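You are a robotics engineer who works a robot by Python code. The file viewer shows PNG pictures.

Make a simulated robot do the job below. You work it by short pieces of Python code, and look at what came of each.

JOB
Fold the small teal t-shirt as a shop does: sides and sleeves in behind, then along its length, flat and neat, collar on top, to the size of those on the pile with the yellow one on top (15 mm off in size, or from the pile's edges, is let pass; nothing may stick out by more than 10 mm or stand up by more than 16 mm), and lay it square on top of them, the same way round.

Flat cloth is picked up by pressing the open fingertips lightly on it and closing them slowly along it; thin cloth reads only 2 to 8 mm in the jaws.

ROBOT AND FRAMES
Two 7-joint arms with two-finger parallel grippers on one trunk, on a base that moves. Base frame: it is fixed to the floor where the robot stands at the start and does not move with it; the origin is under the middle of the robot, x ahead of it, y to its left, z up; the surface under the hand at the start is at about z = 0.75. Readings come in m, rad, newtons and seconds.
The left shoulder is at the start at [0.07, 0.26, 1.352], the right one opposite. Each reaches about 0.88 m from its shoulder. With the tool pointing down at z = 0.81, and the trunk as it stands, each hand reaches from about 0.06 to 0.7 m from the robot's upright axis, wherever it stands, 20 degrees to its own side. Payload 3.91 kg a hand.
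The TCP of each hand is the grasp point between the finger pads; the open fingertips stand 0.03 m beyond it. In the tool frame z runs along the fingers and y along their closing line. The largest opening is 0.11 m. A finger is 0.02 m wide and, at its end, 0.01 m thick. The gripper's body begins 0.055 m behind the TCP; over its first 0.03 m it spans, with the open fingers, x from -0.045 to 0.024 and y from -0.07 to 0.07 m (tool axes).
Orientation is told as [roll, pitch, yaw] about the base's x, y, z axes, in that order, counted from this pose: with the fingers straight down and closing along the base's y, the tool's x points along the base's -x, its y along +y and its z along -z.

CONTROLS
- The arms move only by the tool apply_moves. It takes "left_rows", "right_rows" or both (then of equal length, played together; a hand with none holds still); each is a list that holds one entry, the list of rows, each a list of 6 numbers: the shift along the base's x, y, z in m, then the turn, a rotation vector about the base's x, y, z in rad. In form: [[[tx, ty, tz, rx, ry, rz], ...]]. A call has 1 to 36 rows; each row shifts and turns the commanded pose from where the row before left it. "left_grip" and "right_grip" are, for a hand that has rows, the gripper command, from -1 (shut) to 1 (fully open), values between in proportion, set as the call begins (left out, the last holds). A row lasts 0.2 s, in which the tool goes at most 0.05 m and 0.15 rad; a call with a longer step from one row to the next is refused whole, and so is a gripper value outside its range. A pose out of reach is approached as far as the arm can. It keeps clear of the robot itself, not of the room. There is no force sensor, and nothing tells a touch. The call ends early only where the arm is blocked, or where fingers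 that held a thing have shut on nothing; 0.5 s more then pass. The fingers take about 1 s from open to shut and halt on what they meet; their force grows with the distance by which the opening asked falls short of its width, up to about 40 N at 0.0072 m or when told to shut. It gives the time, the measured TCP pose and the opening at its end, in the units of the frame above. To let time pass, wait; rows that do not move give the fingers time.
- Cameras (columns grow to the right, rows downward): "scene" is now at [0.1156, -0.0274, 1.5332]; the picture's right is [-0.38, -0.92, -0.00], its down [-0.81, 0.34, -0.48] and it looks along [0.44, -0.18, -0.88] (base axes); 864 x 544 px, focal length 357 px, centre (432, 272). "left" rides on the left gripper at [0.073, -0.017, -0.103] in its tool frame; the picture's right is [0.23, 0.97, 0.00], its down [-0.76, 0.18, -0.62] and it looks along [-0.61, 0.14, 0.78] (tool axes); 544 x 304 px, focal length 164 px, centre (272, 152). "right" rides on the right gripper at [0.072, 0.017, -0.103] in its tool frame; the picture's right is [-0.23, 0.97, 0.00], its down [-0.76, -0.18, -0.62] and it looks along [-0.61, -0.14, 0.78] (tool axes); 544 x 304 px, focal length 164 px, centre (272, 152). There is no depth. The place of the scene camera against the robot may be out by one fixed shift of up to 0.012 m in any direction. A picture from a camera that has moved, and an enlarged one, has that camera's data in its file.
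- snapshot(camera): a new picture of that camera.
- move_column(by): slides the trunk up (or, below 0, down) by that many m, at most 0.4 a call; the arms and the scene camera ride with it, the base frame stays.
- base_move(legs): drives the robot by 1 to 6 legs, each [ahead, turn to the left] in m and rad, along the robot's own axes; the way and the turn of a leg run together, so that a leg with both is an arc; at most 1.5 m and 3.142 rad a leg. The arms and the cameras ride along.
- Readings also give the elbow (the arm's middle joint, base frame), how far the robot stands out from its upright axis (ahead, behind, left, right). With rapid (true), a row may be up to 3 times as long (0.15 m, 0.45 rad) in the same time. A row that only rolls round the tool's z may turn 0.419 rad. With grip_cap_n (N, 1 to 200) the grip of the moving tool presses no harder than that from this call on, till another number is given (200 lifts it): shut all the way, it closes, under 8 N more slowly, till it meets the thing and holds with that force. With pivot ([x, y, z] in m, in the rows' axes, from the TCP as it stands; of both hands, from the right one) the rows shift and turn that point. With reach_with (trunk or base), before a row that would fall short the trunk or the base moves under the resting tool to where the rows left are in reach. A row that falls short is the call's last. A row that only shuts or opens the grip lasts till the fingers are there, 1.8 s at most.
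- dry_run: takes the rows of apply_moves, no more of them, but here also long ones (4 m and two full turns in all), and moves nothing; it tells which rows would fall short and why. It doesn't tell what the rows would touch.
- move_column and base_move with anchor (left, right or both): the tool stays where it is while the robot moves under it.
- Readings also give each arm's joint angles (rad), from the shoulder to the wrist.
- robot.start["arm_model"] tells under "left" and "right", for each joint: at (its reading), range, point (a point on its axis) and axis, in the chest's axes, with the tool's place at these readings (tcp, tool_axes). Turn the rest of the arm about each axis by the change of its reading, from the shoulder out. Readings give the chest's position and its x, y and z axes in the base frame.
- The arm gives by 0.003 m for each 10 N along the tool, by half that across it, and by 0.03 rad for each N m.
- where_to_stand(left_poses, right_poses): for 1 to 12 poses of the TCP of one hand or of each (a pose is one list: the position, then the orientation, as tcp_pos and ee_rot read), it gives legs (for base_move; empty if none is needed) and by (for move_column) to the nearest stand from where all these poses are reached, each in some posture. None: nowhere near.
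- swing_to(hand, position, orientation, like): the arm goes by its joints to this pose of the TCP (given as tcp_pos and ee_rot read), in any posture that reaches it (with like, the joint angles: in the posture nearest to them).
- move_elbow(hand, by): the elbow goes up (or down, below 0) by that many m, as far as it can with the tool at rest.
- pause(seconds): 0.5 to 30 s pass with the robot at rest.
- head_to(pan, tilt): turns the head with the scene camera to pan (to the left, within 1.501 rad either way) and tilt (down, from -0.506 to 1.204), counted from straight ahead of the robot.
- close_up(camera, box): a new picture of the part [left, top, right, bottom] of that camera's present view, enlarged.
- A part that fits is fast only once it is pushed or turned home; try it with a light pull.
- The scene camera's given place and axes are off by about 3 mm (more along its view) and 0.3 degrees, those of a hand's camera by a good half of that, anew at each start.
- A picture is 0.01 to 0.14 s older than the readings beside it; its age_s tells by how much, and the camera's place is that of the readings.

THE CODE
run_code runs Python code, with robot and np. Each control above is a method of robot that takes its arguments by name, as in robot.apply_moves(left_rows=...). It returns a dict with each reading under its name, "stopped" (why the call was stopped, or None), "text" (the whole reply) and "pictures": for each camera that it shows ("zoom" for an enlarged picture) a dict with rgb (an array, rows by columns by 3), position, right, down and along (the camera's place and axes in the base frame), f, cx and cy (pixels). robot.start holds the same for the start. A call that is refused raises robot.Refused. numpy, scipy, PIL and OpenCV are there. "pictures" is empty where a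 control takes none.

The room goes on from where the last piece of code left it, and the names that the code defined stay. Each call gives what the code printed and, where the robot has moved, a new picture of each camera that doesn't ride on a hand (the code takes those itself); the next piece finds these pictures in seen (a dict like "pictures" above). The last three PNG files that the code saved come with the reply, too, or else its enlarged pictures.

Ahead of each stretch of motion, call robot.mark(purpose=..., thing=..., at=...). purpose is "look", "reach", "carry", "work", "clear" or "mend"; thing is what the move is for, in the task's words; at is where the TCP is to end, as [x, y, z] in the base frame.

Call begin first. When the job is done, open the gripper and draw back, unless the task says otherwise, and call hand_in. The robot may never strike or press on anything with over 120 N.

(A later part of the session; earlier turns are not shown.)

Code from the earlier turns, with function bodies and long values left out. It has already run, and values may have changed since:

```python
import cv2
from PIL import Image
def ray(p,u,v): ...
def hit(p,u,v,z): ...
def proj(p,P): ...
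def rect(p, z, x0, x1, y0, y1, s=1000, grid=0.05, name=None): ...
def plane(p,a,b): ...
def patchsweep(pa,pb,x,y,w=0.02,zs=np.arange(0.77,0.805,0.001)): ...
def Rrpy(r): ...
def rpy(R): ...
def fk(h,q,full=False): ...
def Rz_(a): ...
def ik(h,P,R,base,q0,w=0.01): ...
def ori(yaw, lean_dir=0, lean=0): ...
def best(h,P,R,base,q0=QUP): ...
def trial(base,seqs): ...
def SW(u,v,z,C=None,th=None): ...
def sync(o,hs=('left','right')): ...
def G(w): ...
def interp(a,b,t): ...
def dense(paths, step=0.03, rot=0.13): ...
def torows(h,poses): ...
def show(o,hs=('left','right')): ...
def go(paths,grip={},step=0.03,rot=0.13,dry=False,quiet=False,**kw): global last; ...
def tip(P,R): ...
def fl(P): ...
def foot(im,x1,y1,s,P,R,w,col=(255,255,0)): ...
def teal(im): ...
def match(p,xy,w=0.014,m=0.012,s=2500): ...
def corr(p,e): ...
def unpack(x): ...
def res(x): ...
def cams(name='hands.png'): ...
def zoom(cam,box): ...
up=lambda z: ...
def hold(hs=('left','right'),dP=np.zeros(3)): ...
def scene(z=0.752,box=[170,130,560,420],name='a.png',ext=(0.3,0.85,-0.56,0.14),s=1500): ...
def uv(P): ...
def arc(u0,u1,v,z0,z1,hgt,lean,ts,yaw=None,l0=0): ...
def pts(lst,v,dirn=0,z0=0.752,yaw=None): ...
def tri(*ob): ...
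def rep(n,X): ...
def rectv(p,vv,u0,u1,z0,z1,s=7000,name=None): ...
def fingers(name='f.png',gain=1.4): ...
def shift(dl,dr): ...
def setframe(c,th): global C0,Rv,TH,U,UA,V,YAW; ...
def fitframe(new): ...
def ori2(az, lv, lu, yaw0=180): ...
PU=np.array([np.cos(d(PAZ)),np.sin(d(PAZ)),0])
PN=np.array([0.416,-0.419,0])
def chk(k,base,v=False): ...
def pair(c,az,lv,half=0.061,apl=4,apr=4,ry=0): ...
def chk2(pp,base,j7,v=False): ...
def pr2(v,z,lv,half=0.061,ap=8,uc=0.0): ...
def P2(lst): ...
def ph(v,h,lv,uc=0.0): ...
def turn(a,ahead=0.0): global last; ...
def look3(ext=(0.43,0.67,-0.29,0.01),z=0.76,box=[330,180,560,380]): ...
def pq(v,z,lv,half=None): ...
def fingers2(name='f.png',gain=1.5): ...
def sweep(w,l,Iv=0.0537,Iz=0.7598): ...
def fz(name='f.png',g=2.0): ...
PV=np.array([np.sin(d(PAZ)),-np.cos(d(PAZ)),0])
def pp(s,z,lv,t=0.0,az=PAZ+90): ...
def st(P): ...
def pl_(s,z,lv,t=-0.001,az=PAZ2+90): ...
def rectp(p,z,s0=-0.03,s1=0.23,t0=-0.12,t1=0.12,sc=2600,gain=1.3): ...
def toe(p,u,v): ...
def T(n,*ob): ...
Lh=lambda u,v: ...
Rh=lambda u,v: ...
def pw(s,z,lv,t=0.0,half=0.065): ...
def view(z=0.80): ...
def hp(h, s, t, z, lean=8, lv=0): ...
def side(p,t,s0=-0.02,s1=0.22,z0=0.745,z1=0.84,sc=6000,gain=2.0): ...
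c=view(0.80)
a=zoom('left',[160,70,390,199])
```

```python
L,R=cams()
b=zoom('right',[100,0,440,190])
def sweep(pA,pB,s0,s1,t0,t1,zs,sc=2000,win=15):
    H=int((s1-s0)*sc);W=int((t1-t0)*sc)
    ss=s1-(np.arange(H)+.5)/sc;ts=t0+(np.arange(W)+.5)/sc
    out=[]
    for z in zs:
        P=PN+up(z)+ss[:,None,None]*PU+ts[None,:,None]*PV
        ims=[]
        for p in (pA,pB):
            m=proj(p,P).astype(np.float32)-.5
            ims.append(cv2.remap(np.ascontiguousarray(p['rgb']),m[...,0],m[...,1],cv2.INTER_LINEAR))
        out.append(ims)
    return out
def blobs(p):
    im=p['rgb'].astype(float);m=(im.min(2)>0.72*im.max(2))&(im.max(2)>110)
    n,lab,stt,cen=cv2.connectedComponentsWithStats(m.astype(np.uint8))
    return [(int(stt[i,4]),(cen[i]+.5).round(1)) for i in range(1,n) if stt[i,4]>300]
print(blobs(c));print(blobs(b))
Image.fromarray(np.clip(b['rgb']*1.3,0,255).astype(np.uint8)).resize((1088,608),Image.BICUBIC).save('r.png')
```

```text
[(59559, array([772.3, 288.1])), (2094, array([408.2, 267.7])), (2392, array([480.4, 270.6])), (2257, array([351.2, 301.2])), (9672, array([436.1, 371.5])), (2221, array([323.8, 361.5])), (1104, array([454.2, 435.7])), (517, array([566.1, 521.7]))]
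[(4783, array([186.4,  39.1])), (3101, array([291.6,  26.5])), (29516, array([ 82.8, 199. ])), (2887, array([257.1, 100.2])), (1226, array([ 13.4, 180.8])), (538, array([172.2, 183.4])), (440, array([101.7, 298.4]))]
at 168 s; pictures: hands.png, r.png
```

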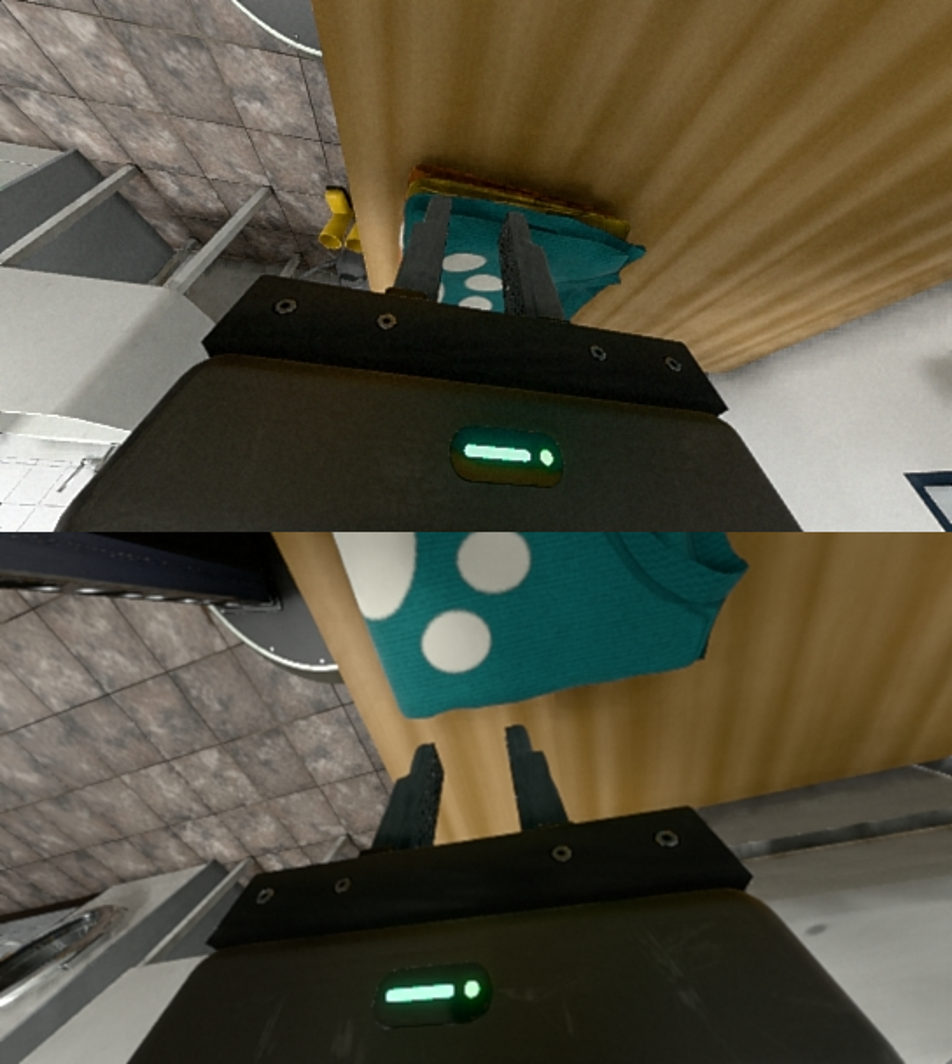

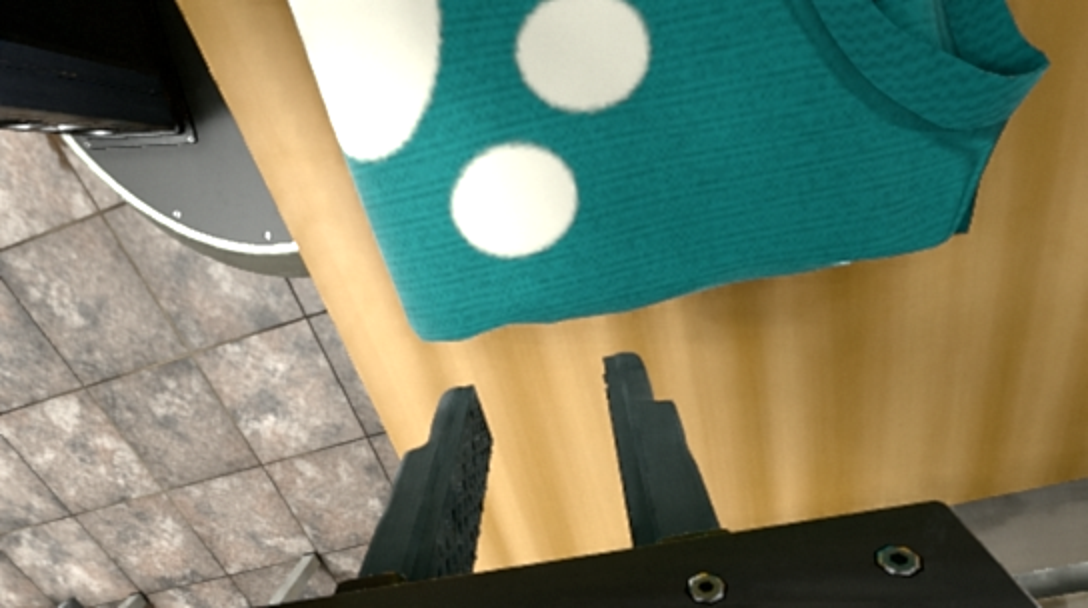

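```python
T('toe4',(c,480.4,270.6),(b,257.1,100.2))
T('toe3',(c,408.2,267.7),(b,291.6,26))
T('toe1',(c,323.8,361.5),(L,464/1.75,262/1.75))
T('toe2',(c,351.2,301.2),(L,484/1.75,283/1.75))
T('collar tip R',(c,340,94),(b,1050/2,62/2))
T('hem corner R',(c,407,83),(b,968/2,232/2))
print(st(b['position']),b['position'][2])
# right-hand edge by the right camera, for two assumed heights
def onz(p,u,v,z):
    r=ray(p,u,v);return p['position']+r*(z-p['position'][2])/r[2]
for z in (0.80,0.81):
    print(z,[ (st(onz(b,u/2,v/2,z))*1000).round(0) for u,v in ((450,341),(510,324),(640,307),(760,278),(900,256),(950,238))])
    print('  near',[ (st(onz(b,u/2,v/2,z))*1000).round(0) for u,v in ((415,330),(380,250),(345,160),(290,5))])
    print('  scene right',[ (st(onz(c,u,v,z))*1000).round(0) for u,v in ((574,315),(560,280),(520,228),(470,167),(430,103))])
```

```text
toe4 [53. 50.] z 0.8211 miss 0.1
toe3 [78. 22.] z 0.8123 miss 0.5
toe1 [ 54. -44.] z 0.8172 miss 0.6
toe2 [ 78. -14.] z 0.8100 miss 1.0
collar tip R [195.  50.] z 0.8057 miss 0.4
hem corner R [182.  88.] z 0.8033 miss 0.1
[0.0684 0.0473] 0.9814779055701598
0.8 [array([18., 87.]), array([40., 86.]), array([84., 90.]), array([123.,  89.]), array([165.,  92.]), array([179.,  90.])]
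  near [array([ 8., 81.]), array([ 5., 54.]), array([ 4., 29.]), array([ 5., -6.])]
  scene right [array([12., 84.]), array([33., 90.]), array([70., 90.]), array([117.,  88.]), array([165.,  93.])]
0.81 [array([21., 85.]), array([42., 84.]), array([83., 87.]), array([120.,  86.]), array([160.,  89.]), array([173.,  87.])]
  near [array([11., 79.]), array([ 9., 54.]), array([ 8., 30.]), array([ 8., -4.])]
  scene right [array([ 9., 80.]), array([30., 86.]), array([66., 86.]), array([112.,  85.]), array([160.,  89.])]
at 168 s; pictures: none, as the robot has not moved
```

```python
pa={'left':[hp('left',0.039,-0.060,0.838,12),hp('left',0.039,-0.053,0.826,12),hp('left',0.039,-0.053,0.812,12),hp('left',0.039,-0.053,0.805,12),hp('left',0.039,-0.053,0.8025,12)],
    'right':[hp('right',0.039,0.064,0.840,12),hp('right',0.039,0.058,0.828,12),hp('right',0.039,0.058,0.812,12),hp('right',0.039,0.058,0.805,12),hp('right',0.039,0.058,0.8025,12)]}
r=go(pa,dry=True)
if 'every row is in reach' in r['text']:
    robot.mark(purpose="work",thing="small teal t-shirt",at=[float(x) for x in pa['left'][-1][0]])
    go(pa,grip={'right':0.028})
    c=view(0.80)
    a=zoom('left',[190,70,420,199])
    Image.fromarray(side(a,-0.080)).save('s.png')
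```

```text
6 rows; every row is in reach
t 169.3 stopped None
left [ 0.4629 -0.366   0.833 ] err mm [-0.2  0.   1.2] rot err [-0.001  0.002  0.001] gap 0.0279 q [1.388, -0.127, -1.97, 1.852, -1.065, -0.386, 2.087]
right [ 0.445  -0.4878  0.8325] err mm [-0.3  0.4  0.7] rot err [0.    0.004 0.   ] gap 0.0279 q [1.45, 0.613, -2.098, 2.171, -0.899, -0.344, -1.908]
at 169 s; pictures: scene, c.png, a.png, s.png
```

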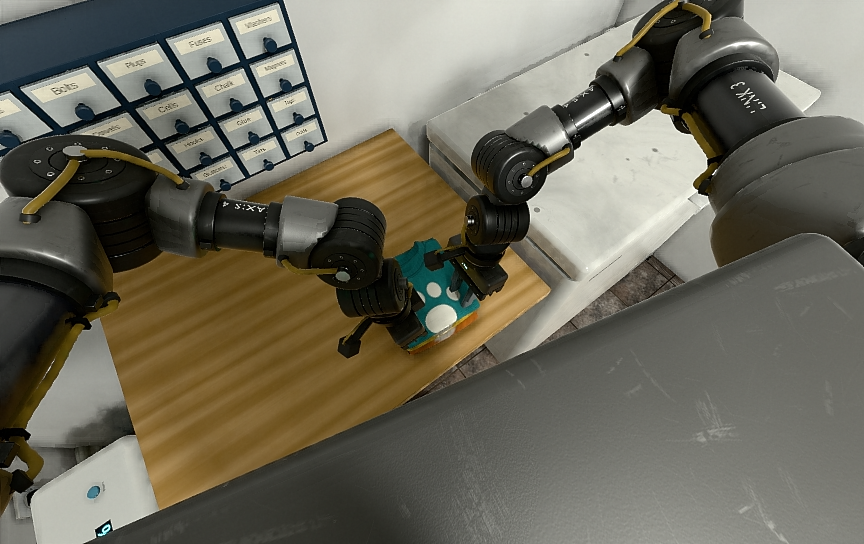

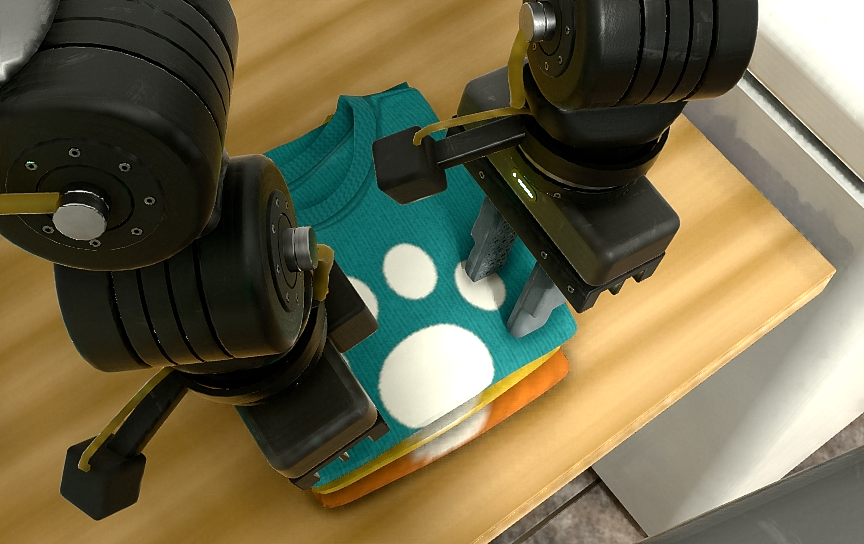

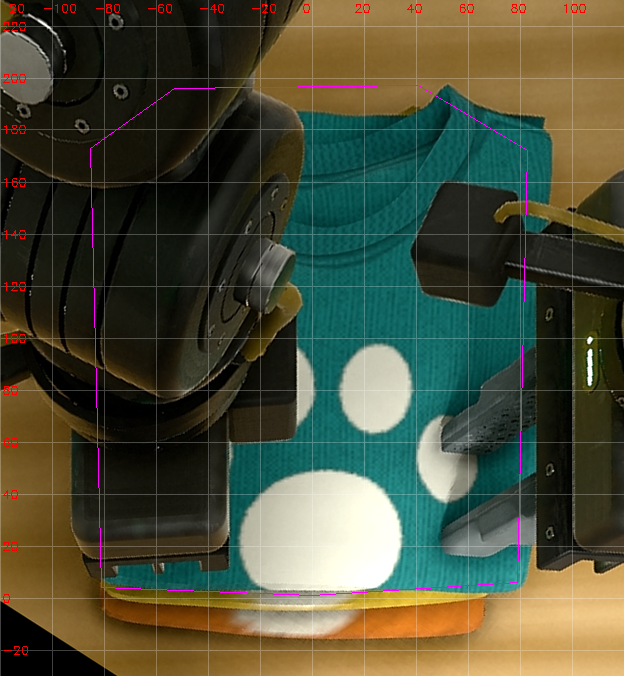

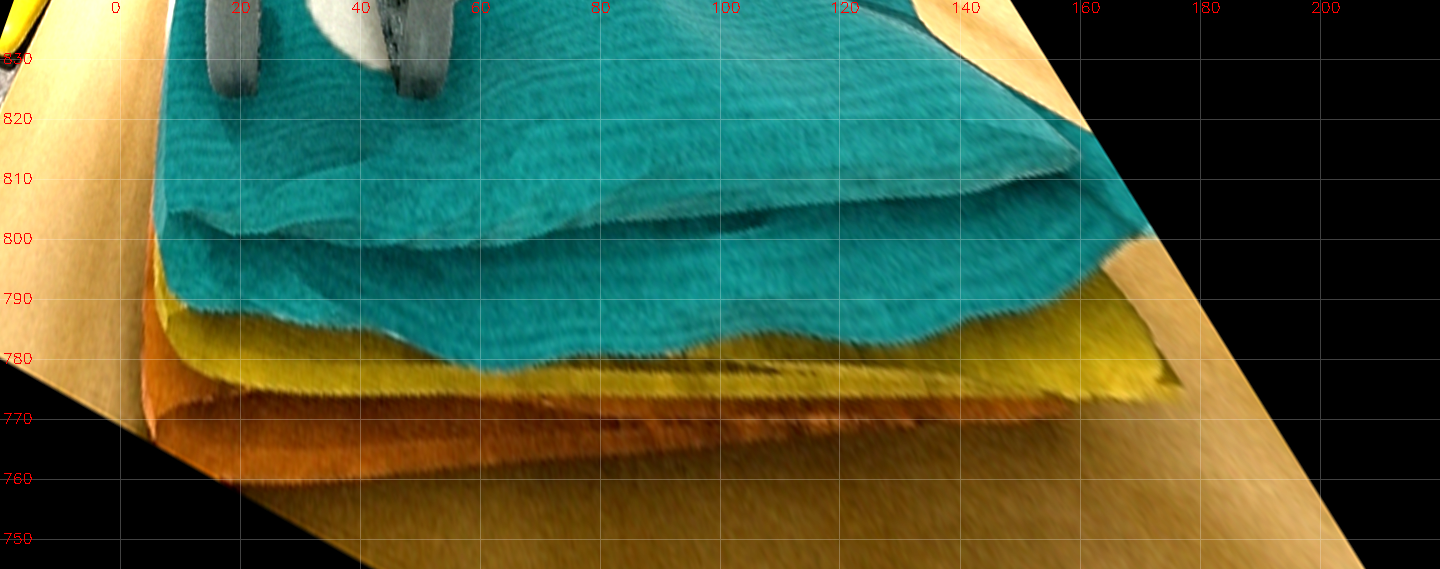

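```python
go({'left':[hp('left',0.039,-0.053,0.8025,12)]*5+[hp('left',0.039,-0.053,0.815,12),hp('left',0.039,-0.053,0.842,12)],
    'right':[hp('right',0.039,0.058,0.8025,12)]*5+[hp('right',0.039,0.058,0.815,12),hp('right',0.039,0.058,0.842,12)]})
c=view(0.80)
a=zoom('left',[190,70,420,199])
Image.fromarray(side(a,-0.080)).save('s.png')
L,R=cams()
```

```text
t 171.2 stopped None
left [ 0.4625 -0.3656  0.8721] err mm [-0.6  0.4  0.8] rot err [0.001 0.002 0.001] gap 0.0279 q [1.463, -0.127, -1.906, 1.929, -1.127, -0.333, 2.176]
right [ 0.4442 -0.488   0.8721] err mm [-1.1  0.2  0.8] rot err [-0.     0.002  0.   ] gap 0.0279 q [1.557, 0.618, -2.093, 2.262, -0.939, -0.293, -1.81]
at 171 s; pictures: scene, a.png, s.png, hands.png
```

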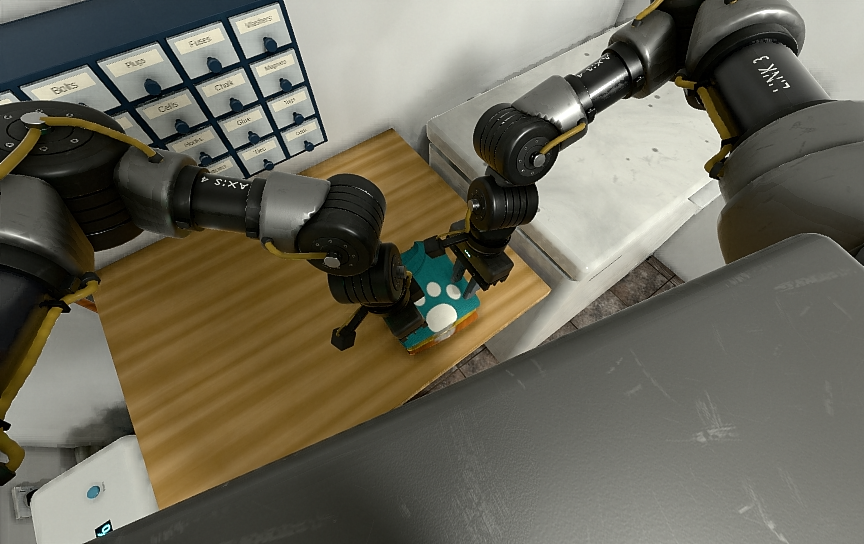

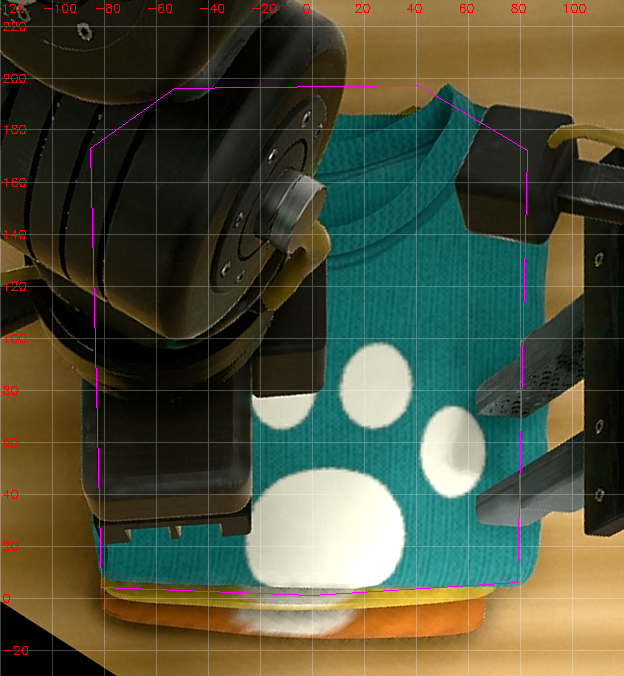

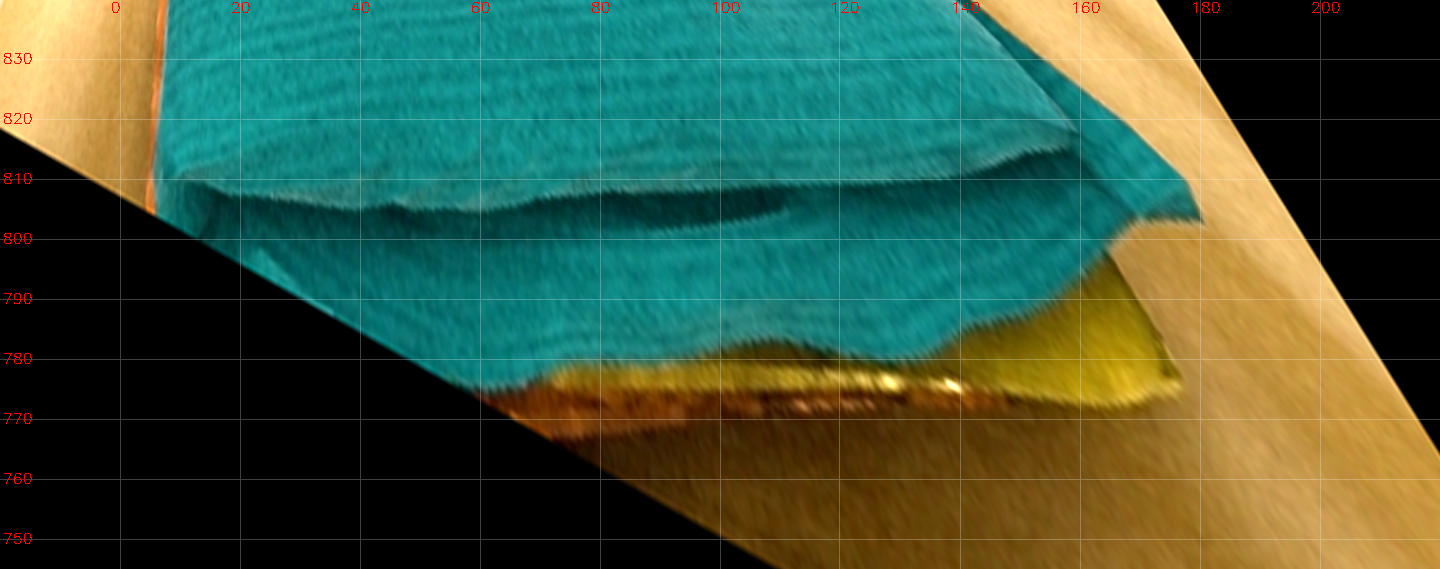

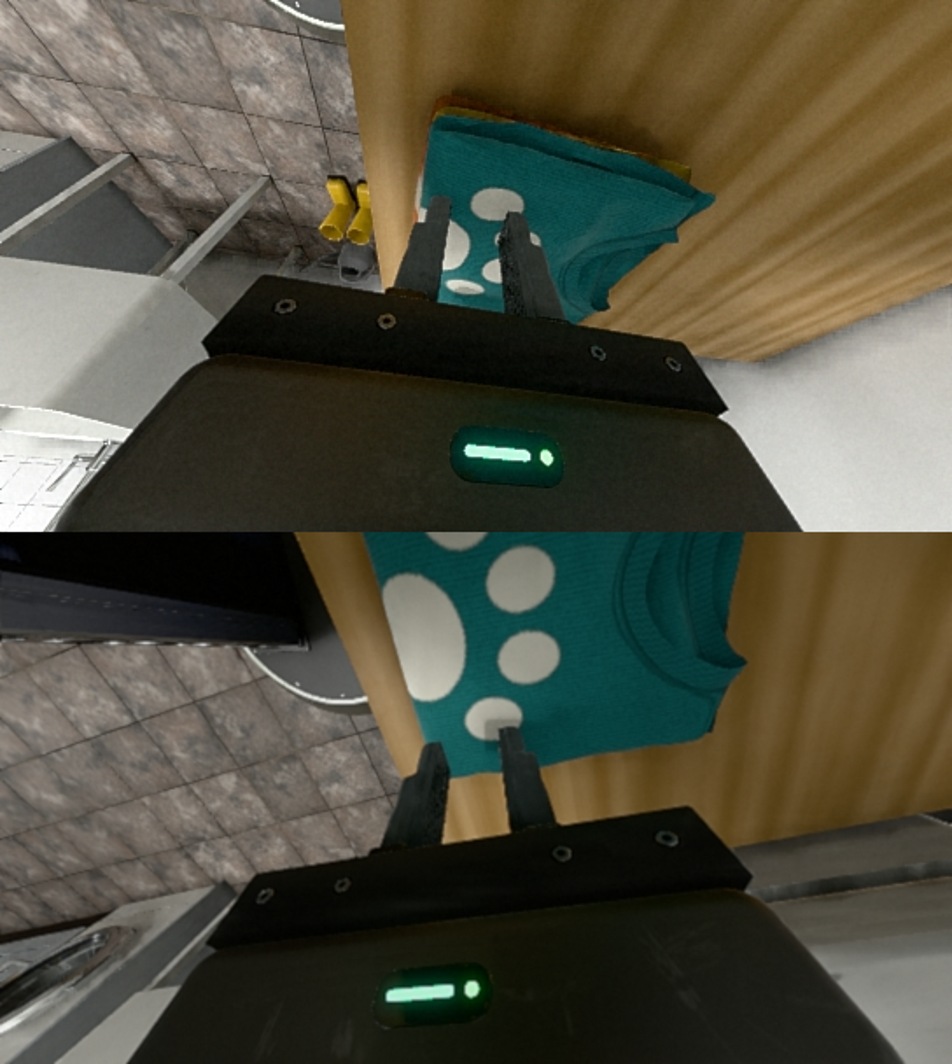

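```python
b=zoom('right',[160,0,460,168])
print(blobs(c));print(blobs(b))
Image.fromarray(np.clip(b['rgb']*1.3,0,255).astype(np.uint8)).resize((1088,608),Image.BICUBIC).save('r.png')
a=zoom('left',[220,40,430,158])
Image.fromarray(np.clip(a['rgb']*1.7,0,255).astype(np.uint8)).resize((1088,608),Image.BICUBIC).save('l.png')
Image.fromarray(np.clip(c['rgb']*1.2,0,255).astype(np.uint8)).save('c.png')
```

```text
[(14440, array([814.3,  68.5])), (45532, array([757.5, 356.6])), (2260, array([409.2, 269.9])), (2192, array([480.8, 279.1])), (393, array([546.7, 291.3])), (817, array([361.9, 315.6])), (9258, array([437., 375.])), (1106, array([454.3, 435.4])), (502, array([566. , 521.5]))]
[(795, array([183.9,   7.5])), (3772, array([249.4,  49.2])), (8293, array([150.6, 108.5])), (2784, array([257.8, 129.6])), (12754, array([ 49. , 235.1])), (1879, array([219.8, 191.6])), (343, array([ 88. , 196.8])), (1104, array([106. , 234.7]))]
at 171 s; pictures: r.png, l.png, c.png
```

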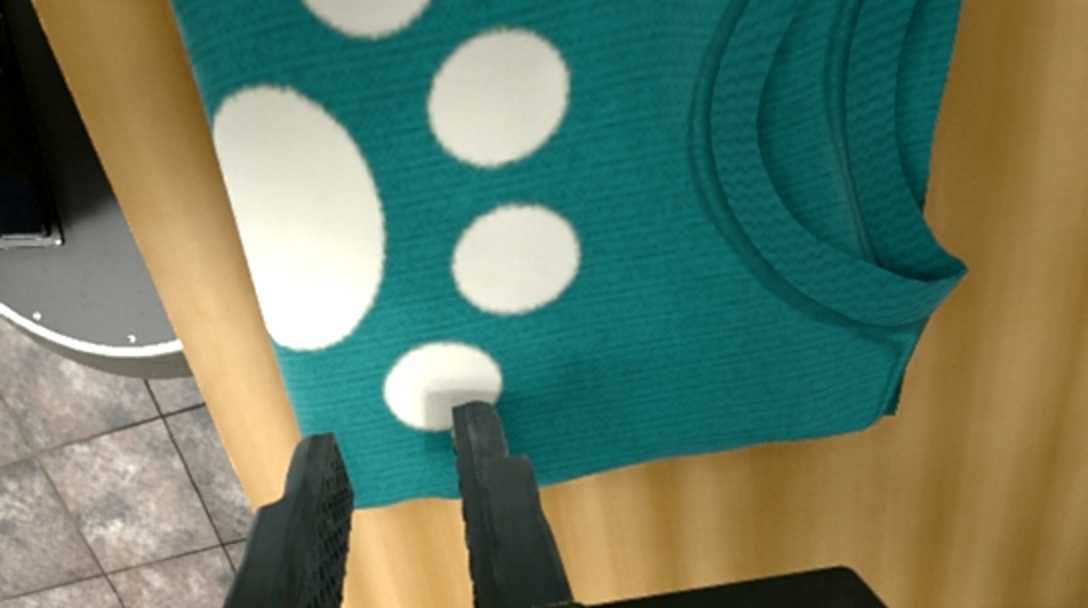

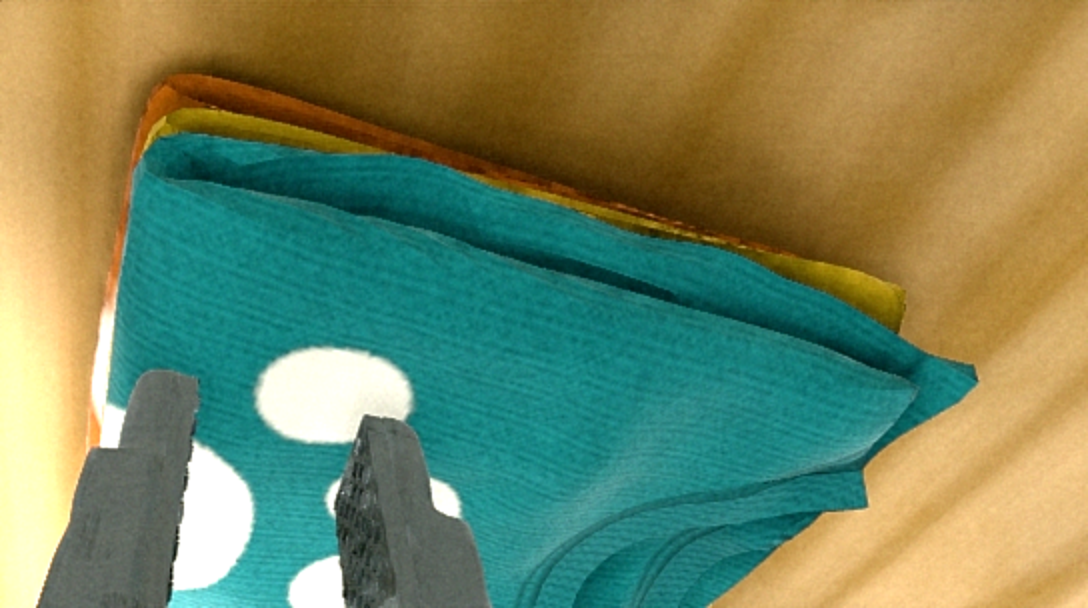

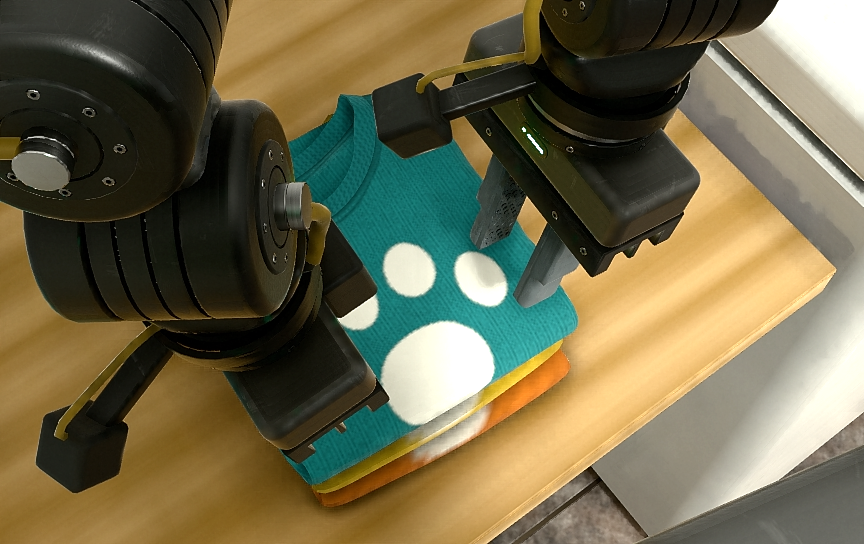

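```python
T('toe4',(c,480.8,279.1),(b,221.5,193))
T('toe3',(c,409.2,269.9),(b,257.8,129.6))
T('toe1',(a,335/2,395/2),(R,458/1.75,(520-532)/1.75))
from scipy import ndimage as ndi
def wmask(p):
    im=cv2.GaussianBlur(p['rgb'].astype(np.float32),(0,0),0.8);return im[...,0]/np.maximum(im[...,1],1)
def outline_z(pA,pB,seedA,seedB,zs=np.arange(0.795,0.83,0.0002),every=14):
    mA=(wmask(pA)>0.72)&(pA['rgb'].min(2)>100);mB=(wmask(pB)>0.72)&(pB['rgb'].min(2)>100)
    lA,_=ndi.label(mA);lB,_=ndi.label(mB);mA=lA==lA[int(seedA[1]),int(seedA[0])];mB=lB==lB[int(seedB[1]),int(seedB[0])]
    sd=ndi.distance_transform_edt(mB)-ndi.distance_transform_edt(~mB)
    cn=max(cv2.findContours(mA.astype(np.uint8),cv2.RETR_EXTERNAL,cv2.CHAIN_APPROX_NONE)[0],key=len)[::every,0]
    for u,v in cn:
        Ps=np.array([onz(pA,u+.5,v+.5,z) for z in zs]);m=proj(pB,Ps)-.5
        f=ndi.map_coordinates(sd,[m[:,1],m[:,0]],order=1)-0.5
        k=np.where(np.sign(f[1:])!=np.sign(f[:-1]))[0]
        if len(k)==1 and abs(f[min(k[0]+10,len(f)-1)]-f[max(k[0]-10,0)])>1.5: print((st(Ps[k[0]])*1000).round(0),'%.4f'%zs[k[0]],end='; ')
    print()
outline_z(b,c,(150,108),(437,375))
outline_z(b,c,(221,186),(480,279))
outline_z(b,c,(257,129),(409,270))
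for z in (0.792,0.797): print(z,[ (st(onz(a,u/2,v/2,z))*1000).round(0) for u,v in ((185,133),(330,153),(415,157),(520,192),(660,237),(735,250),(850,305),(975,367))])
for z in (0.803,0.808): print(z,[ (st(onz(a,u/2,v/2,z))*1000).round(0) for u,v in ((170,181),(290,198),(400,222),(520,258),(660,298),(830,352),(915,385))])
```

```text
toe4 [52. 50.] z 0.8124 miss 0.1
toe3 [77. 22.] z 0.8114 miss 0.2
toe1 [ 53. -42.] z 0.8099 miss 0.1
[ 24. -27.] 0.8174; [ 16. -28.] 0.8120; [  8. -25.] 0.8092; [  5. -21.] 0.8044; [ 3. 21.] 0.8022; [ 7. 29.] 0.8094; [23. 32.] 0.8108; [32. 28.] 0.8148; [39. 22.] 0.8168; [42. 16.] 0.8160; [44. 10.] 0.8148; [45.  4.] 0.8154; [44. -3.] 0.8154; [42. -9.] 0.8174; [ 40. -15.] 0.8186; [ 28. -26.] 0.8130; 
[43. 39.] 0.8140; [36. 45.] 0.8130; [35. 53.] 0.8122; [62. 54.] 0.8228; [68. 52.] 0.8142; [65. 43.] 0.8174; 
[78.  9.] 0.8060; [71. 10.] 0.8068; [63. 14.] 0.8108; [60. 20.] 0.8134; [61. 27.] 0.8192; [75. 35.] 0.8108; [83. 34.] 0.8124; [90. 30.] 0.8116; [92. 23.] 0.8148; [89. 16.] 0.8178; [85. 11.] 0.8034; 
0.792 [array([ 12., -80.]), array([ 40., -84.]), array([ 55., -87.]), array([ 77., -86.]), array([108., -84.]), array([124., -86.]), array([155., -81.]), array([192., -74.])]
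0.797 [array([ 12., -82.]), array([ 39., -86.]), array([ 54., -89.]), array([ 76., -88.]), array([106., -86.]), array([121., -88.]), array([151., -83.]), array([187., -77.])]
0.803 [array([ 11., -76.]), array([ 33., -78.]), array([ 55., -79.]), array([ 79., -78.]), array([110., -77.]), array([150., -75.]), array([173., -73.])]
0.808 [array([ 12., -78.]), array([ 33., -81.]), array([ 54., -82.]), array([ 77., -81.]), array([107., -80.]), array([146., -78.]), array([168., -75.])]
at 171 s; pictures: none, as the robot has not moved
```

```python
lo=hp('left',0.07,-0.15,0.845,15)
pa={'left':[hp('left',0.055,-0.115,0.845,14),lo,lo,lo,lo]+[lo]*5+[lo,lo],
    'right':[hp('right',0.039,0.020,0.840,6),hp('right',0.039,0.002,0.828,2),hp('right',0.039,0.002,0.813,2),hp('right',0.039,0.002,0.805,2),hp('right',0.039,0.002,0.802,2)]+[hp('right',0.039,0.002,0.802,2)]*5+[hp('right',0.039,0.002,0.816,2),hp('right',0.039,0.004,0.842,3)]}
r=go(pa,dry=True,step=0.04)
if 'every row is in reach' in r['text']:
    robot.mark(purpose="work",thing="small teal t-shirt",at=[float(x) for x in pa['right'][4][0]])
    go({h:pa[h][:8] for h in pa},step=0.04)
    c=view(0.80)
```

```text
13 rows; every row is in reach
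t 173.3 stopped None
left [ 0.5082 -0.2727  0.8744] err mm [0.2 0.3 0.4] rot err [-0.001  0.     0.002] gap 0.0279 q [1.47, 0.188, -1.943, 2.168, -1.052, -0.431, 2.046]
right [ 0.4538 -0.4271  0.8322] err mm [-0.4  0.5  0.2] rot err [ 0.002 -0.    -0.   ] gap 0.0279 q [1.484, 0.26, -2.124, 2.154, -1.079, -0.38, -1.503]
at 173 s; pictures: scene, c.png, a.png
```

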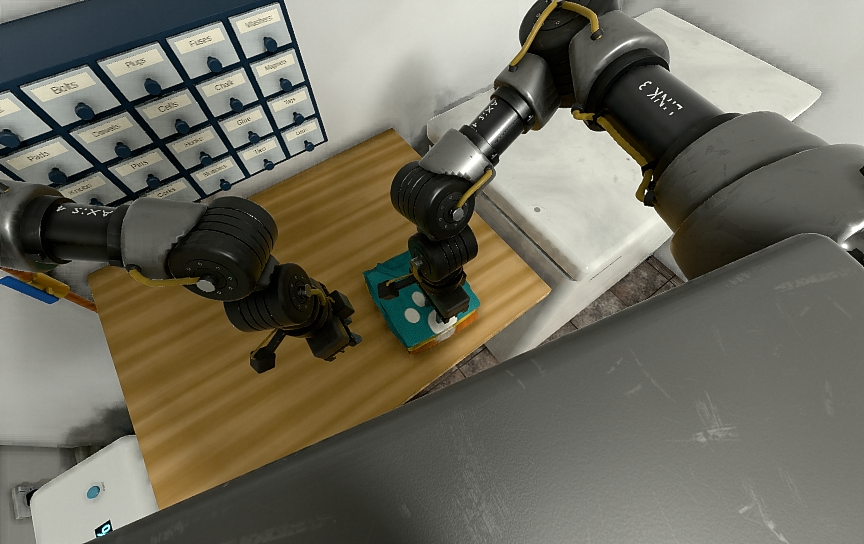

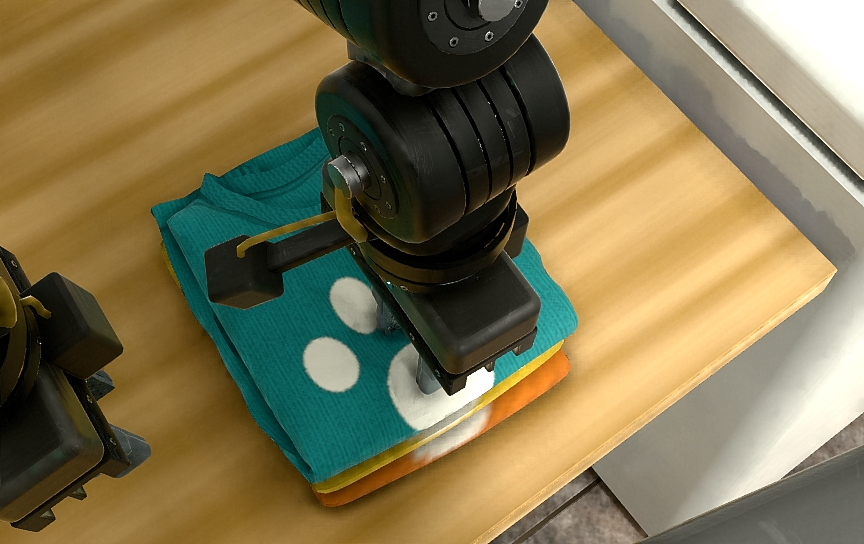

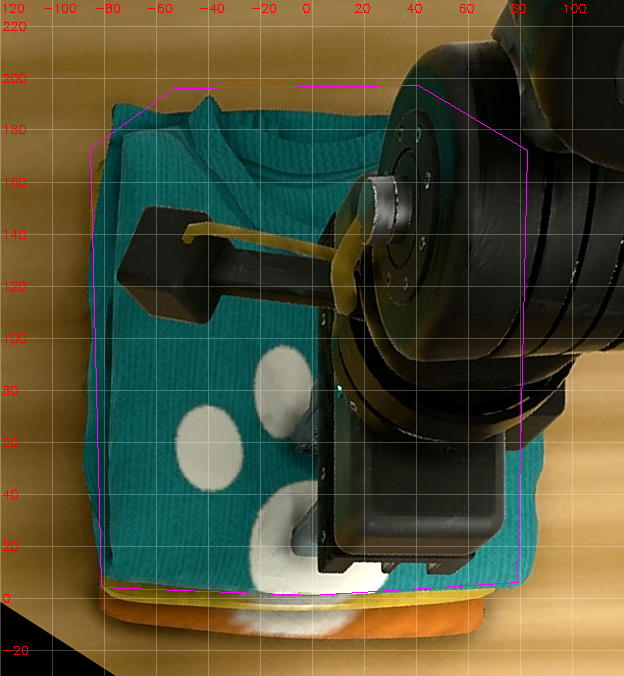

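```python
go({'right':[hp('right',0.039,0.002,0.7995,2)]*4})
robot.mark(purpose="clear",thing="small teal t-shirt",at=[float(x) for x in hp('right',0.08,0.085,0.885,8)[0]])
go({'right':[hp('right',0.039,0.002,0.816,2),hp('right',0.042,0.008,0.845,3),hp('right',0.08,0.085,0.885,8)]},step=0.04)
c=view(0.805)
L,R=cams()
```

```text
t 174.2 stopped None
left [ 0.5081 -0.273   0.8744] err mm [ 0.1 -0.   0.4] rot err [-0.001  0.    -0.   ] gap 0.0279 q [1.47, 0.188, -1.943, 2.168, -1.052, -0.431, 2.044]
right [ 0.4539 -0.4276  0.8303] err mm [-0.3  0.   0.8] rot err [ 0.002 -0.    -0.   ] gap 0.0279 q [1.48, 0.26, -2.124, 2.149, -1.077, -0.382, -1.508]
t 175.9 stopped None
left [ 0.5081 -0.2733  0.8744] err mm [ 0.1 -0.3  0.4] rot err [-0.     0.     0.002] gap 0.0279 q [1.466, 0.188, -1.944, 2.164, -1.052, -0.433, 2.042]
right [ 0.4817 -0.5189  0.9145] err mm [-0.6 -0.1 -0.2] rot err [ 0.001 -0.    -0.   ] gap 0.0279 q [1.689, 0.62, -2.061, 2.196, -1.031, -0.127, -1.817]
at 176 s; pictures: scene, c.png, a.png, hands.png
```

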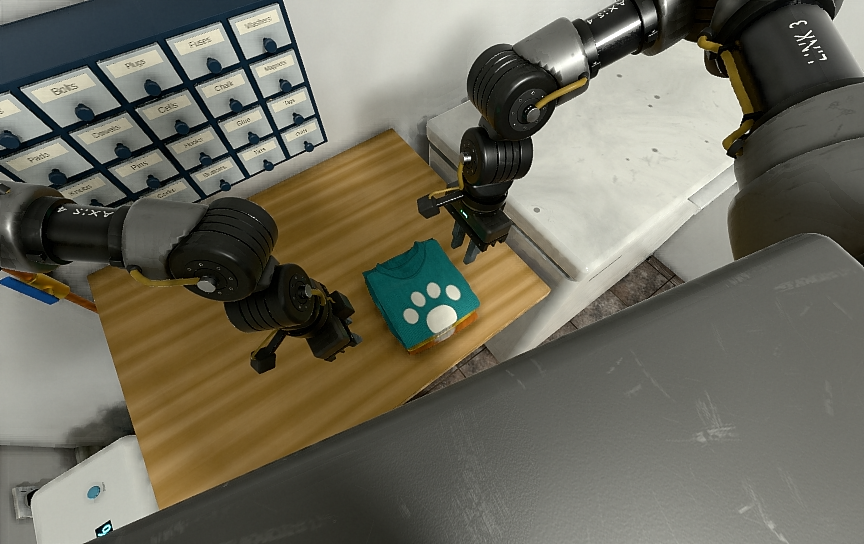

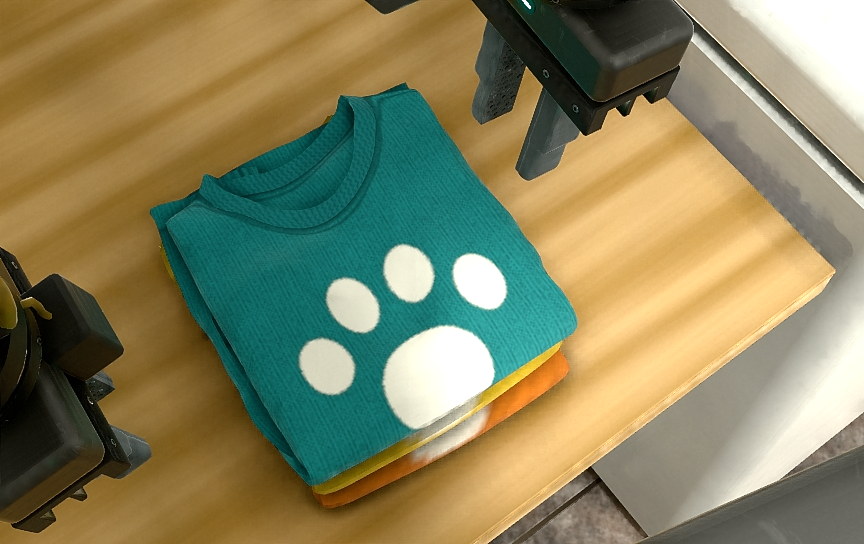

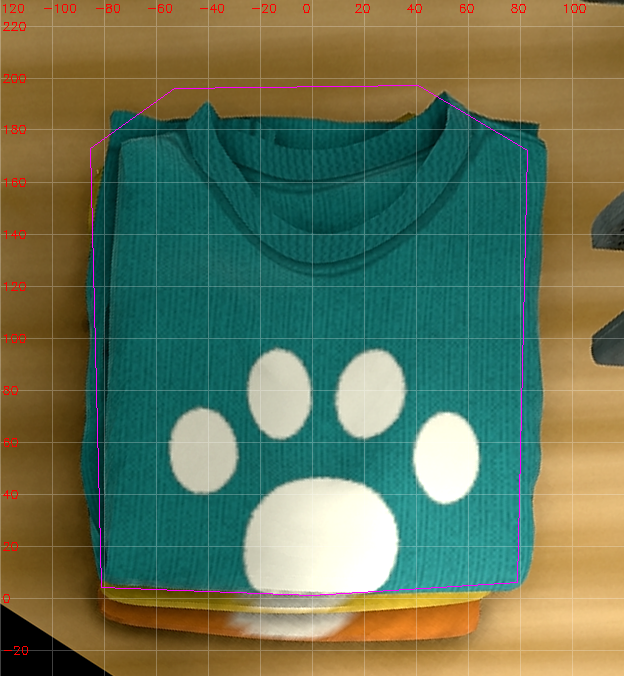

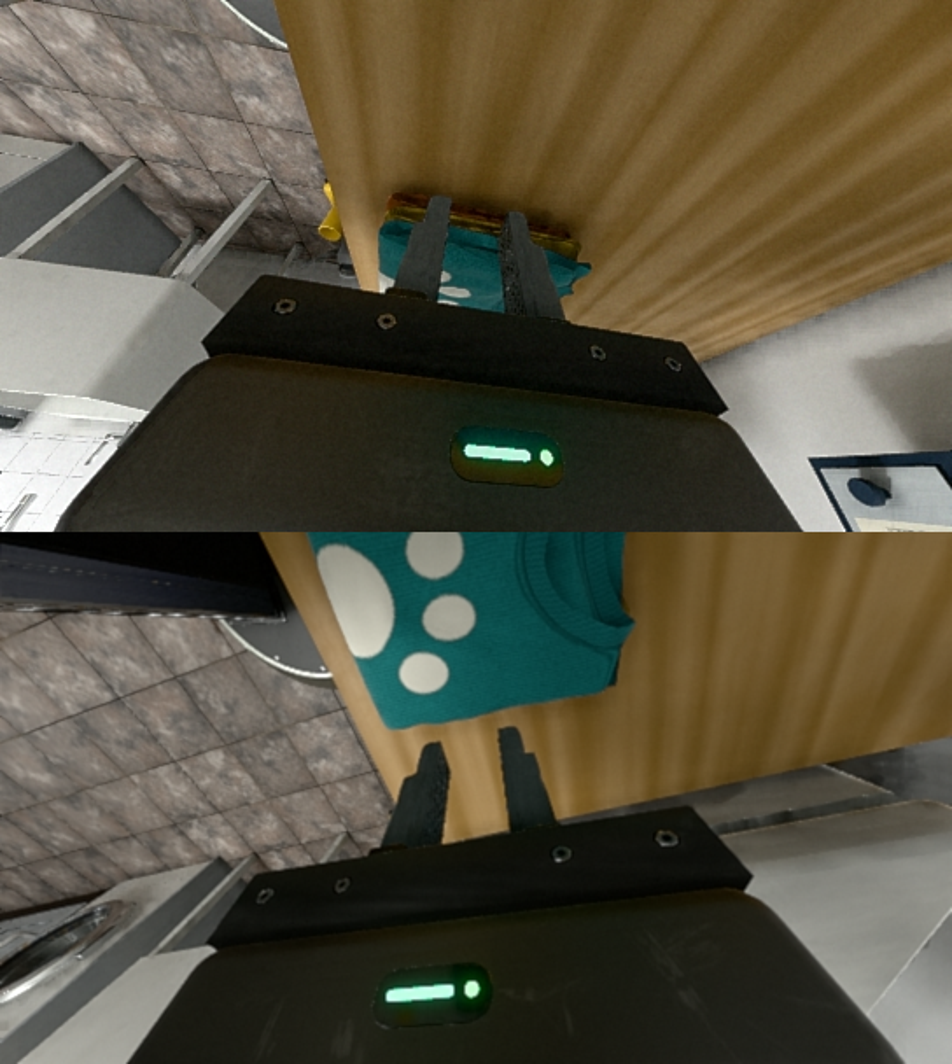

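```python
b=zoom('right',[160,0,380,123]);c2=zoom('scene',[355,232,490,362])
a=zoom('left',[200,100,350,184])
print(blobs(c2));print(blobs(b))
Image.fromarray(np.clip(b['rgb']*1.3,0,255).astype(np.uint8)).resize((1088,608),Image.BICUBIC).save('r.png')
Image.fromarray(np.clip(c2['rgb']*1.3,0,255).astype(np.uint8)).save('c.png')
Image.fromarray(side(a,-0.080)).save('s.png')
```

```text
[(4575, array([831.1,  35.6])), (3036, array([478.4, 244.2])), (3044, array([560.2, 253.6])), (2969, array([414.3, 281.1])), (11799, array([511.1, 365. ])), (3267, array([384.3, 351.6])), (18481, array([802. , 449.9])), (1493, array([530.1, 432.5])), (331, array([664.9, 495.6])), (678, array([661.9, 528.7])), (880, array([711.8, 532.7]))]
[(4505, array([218.7,  30.1])), (11843, array([110.2,  98.2])), (3816, array([239. , 121.2])), (632, array([ 39.6, 194.3])), (3207, array([203. , 199.2])), (7459, array([ 46.7, 261.1]))]
at 176 s; pictures: r.png, c.png, s.png
```

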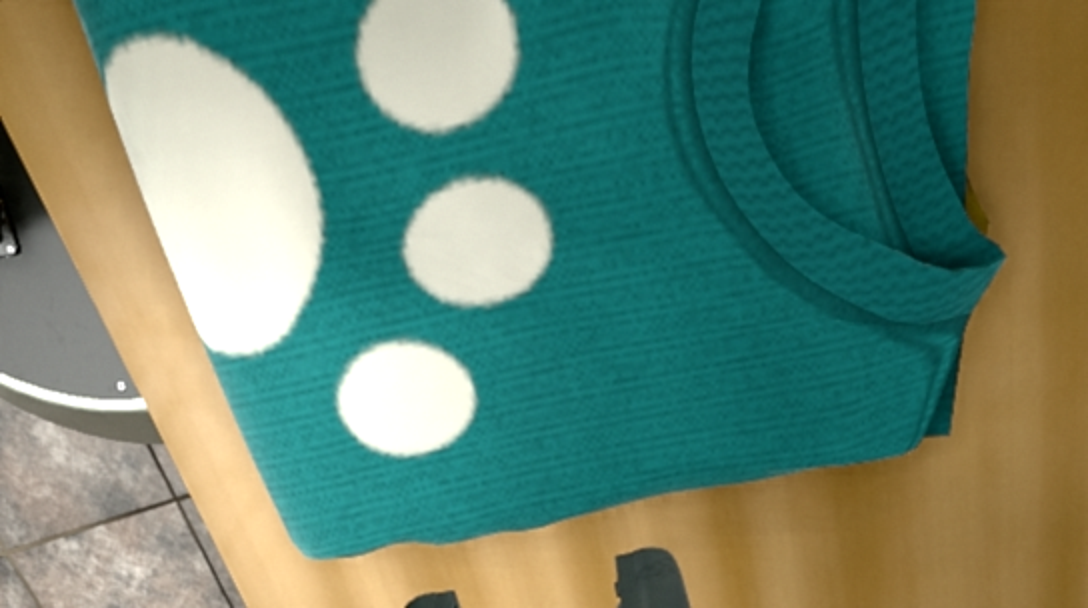

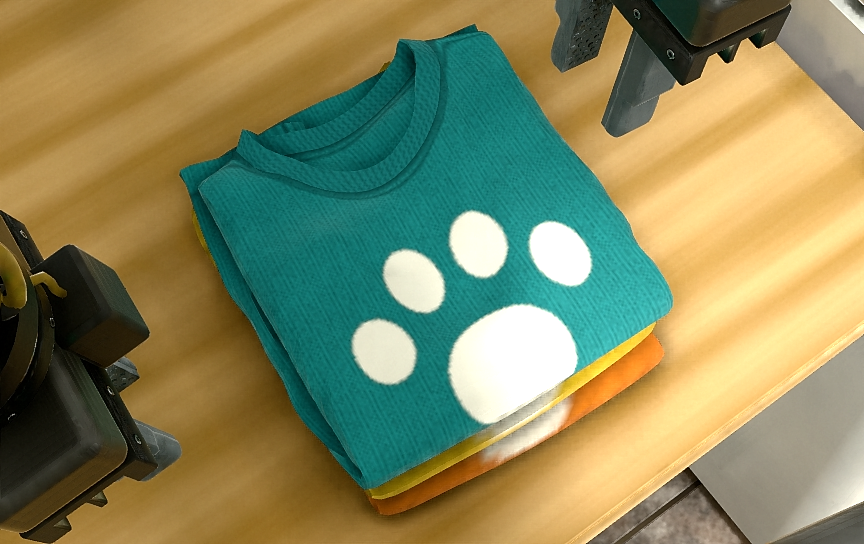

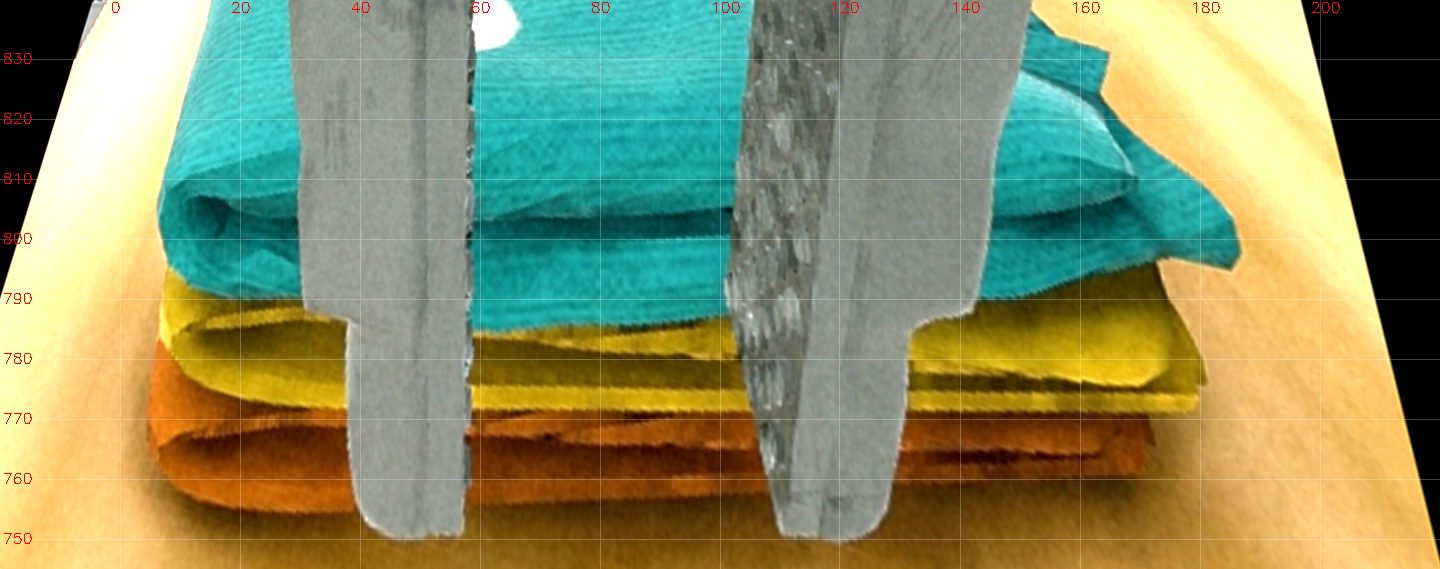

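```python
T('toe4',(c2,560.2,253.6),(b,203,199.2));T('toe3',(c2,478.4,244.2),(b,239,121.2))
T('collar tip R',(c2,400,39),(b,1005/2,258/2));T('hem corner R',(c2,476,24),(b,949/2,435/2))
outline_z(b,c2,(110,98),(511,365),every=22)
zs=np.arange(0.795,0.828,0.0005);s0,s1,t0,t1,sc=0.0,0.19,-0.03,0.09,2500
sw=sweep(b,c2,s0,s1,t0,t1,zs,sc=sc)
def hpf(im):
    g=np.log(im[...,1].astype(np.float32)+8);g=cv2.GaussianBlur(g,(0,0),1.0)-cv2.GaussianBlur(g,(0,0),5);return g/(np.sqrt(cv2.GaussianBlur(g*g,(0,0),5))+1e-3)
sc_=np.array([cv2.GaussianBlur(hpf(x)*hpf(y),(0,0),12) for x,y in sw])
Z=zs[sc_.argmax(0)];Q=sc_.max(0)
for s_ in np.arange(0.175,0.01,-0.015):
    print('%3d'%(s_*1000),' '.join(('%3d'%round(Z[int((s1-s_)*sc),int((t_-t0)*sc)]*1000) if Q[int((s1-s_)*sc),int((t_-t0)*sc)]>0.22 else '  .') for t_ in np.arange(-0.02,0.085,0.01)))
```

```text
toe4 [51. 49.] z 0.8131 miss 0.1
toe3 [76. 22.] z 0.8091 miss 0.3
collar tip R [194.  51.] z 0.8057 miss 0.6
hem corner R [182.  88.] z 0.8047 miss 0.1
[ 21. -27.] 0.8120; [ 11. -27.] 0.8098; [  4. -22.] 0.8040; [22. 31.] 0.8108; [33. 26.] 0.8144; [40. 18.] 0.8138; [43. 10.] 0.8116; [44.  2.] 0.8106; [43. -6.] 0.8120; [ 40. -14.] 0.8138; [ 25. -26.] 0.8100; 
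175   .   .   . 803 805 809 811 807 806 807 809
159   .   .   . 802 804 808 796 795 805 806 807
144   .   .   . 806 817 820 820 818 806 807 806
129   .   . 806 811 816 819 827 808 806 807 806
114   .   . 807 807 808 808 797 806 807 808 807
 99   .   . 805 805 807 808 807 809 809 808 807
 84 795   . 805 804 811 810 810 810 809 809 808
 69   . 807 804 805   . 813 814 813 812 812 811
 54   . 807 811 806 812 813 813   . 810 812 812
 39 814 812 811 811 814 814 813 813 812 809 809
 24 812   .   .   .   . 812 810 810 810 810 806
at 176 s; pictures: none, as the robot has not moved
```

```python
c3=zoom('scene',[375,232,435,290])
im=np.clip(c3['rgb']*1.6,0,255).astype(np.uint8).copy()
pts=[(758,3),(751,40),(750,80),(760,130),(778,170),(803,200),(835,222),(870,239),(910,256),(950,268)]
for z,col in ((0.806,(255,0,0)),(0.812,(255,255,0)),(0.820,(255,0,255))):
    for u,v in pts:
        m=proj(c3,onz(b,u/2,v/2,z));cv2.circle(im,(int(m[0]),int(m[1])),2,col,-1)
Image.fromarray(im).resize((1296,816),Image.BICUBIC).save('c.png')
T('collar tip L',(c2,243,129),(L,574/1.75,293/1.75))
T('hem corner L',(c2,179,172),(L,591/1.75,265/1.75))
```

```text
collar tip L [192. -39.] z 0.8016 miss 1.0
hem corner L [192. -76.] z 0.7936 miss 1.7
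at 176 s; pictures: c.png
```

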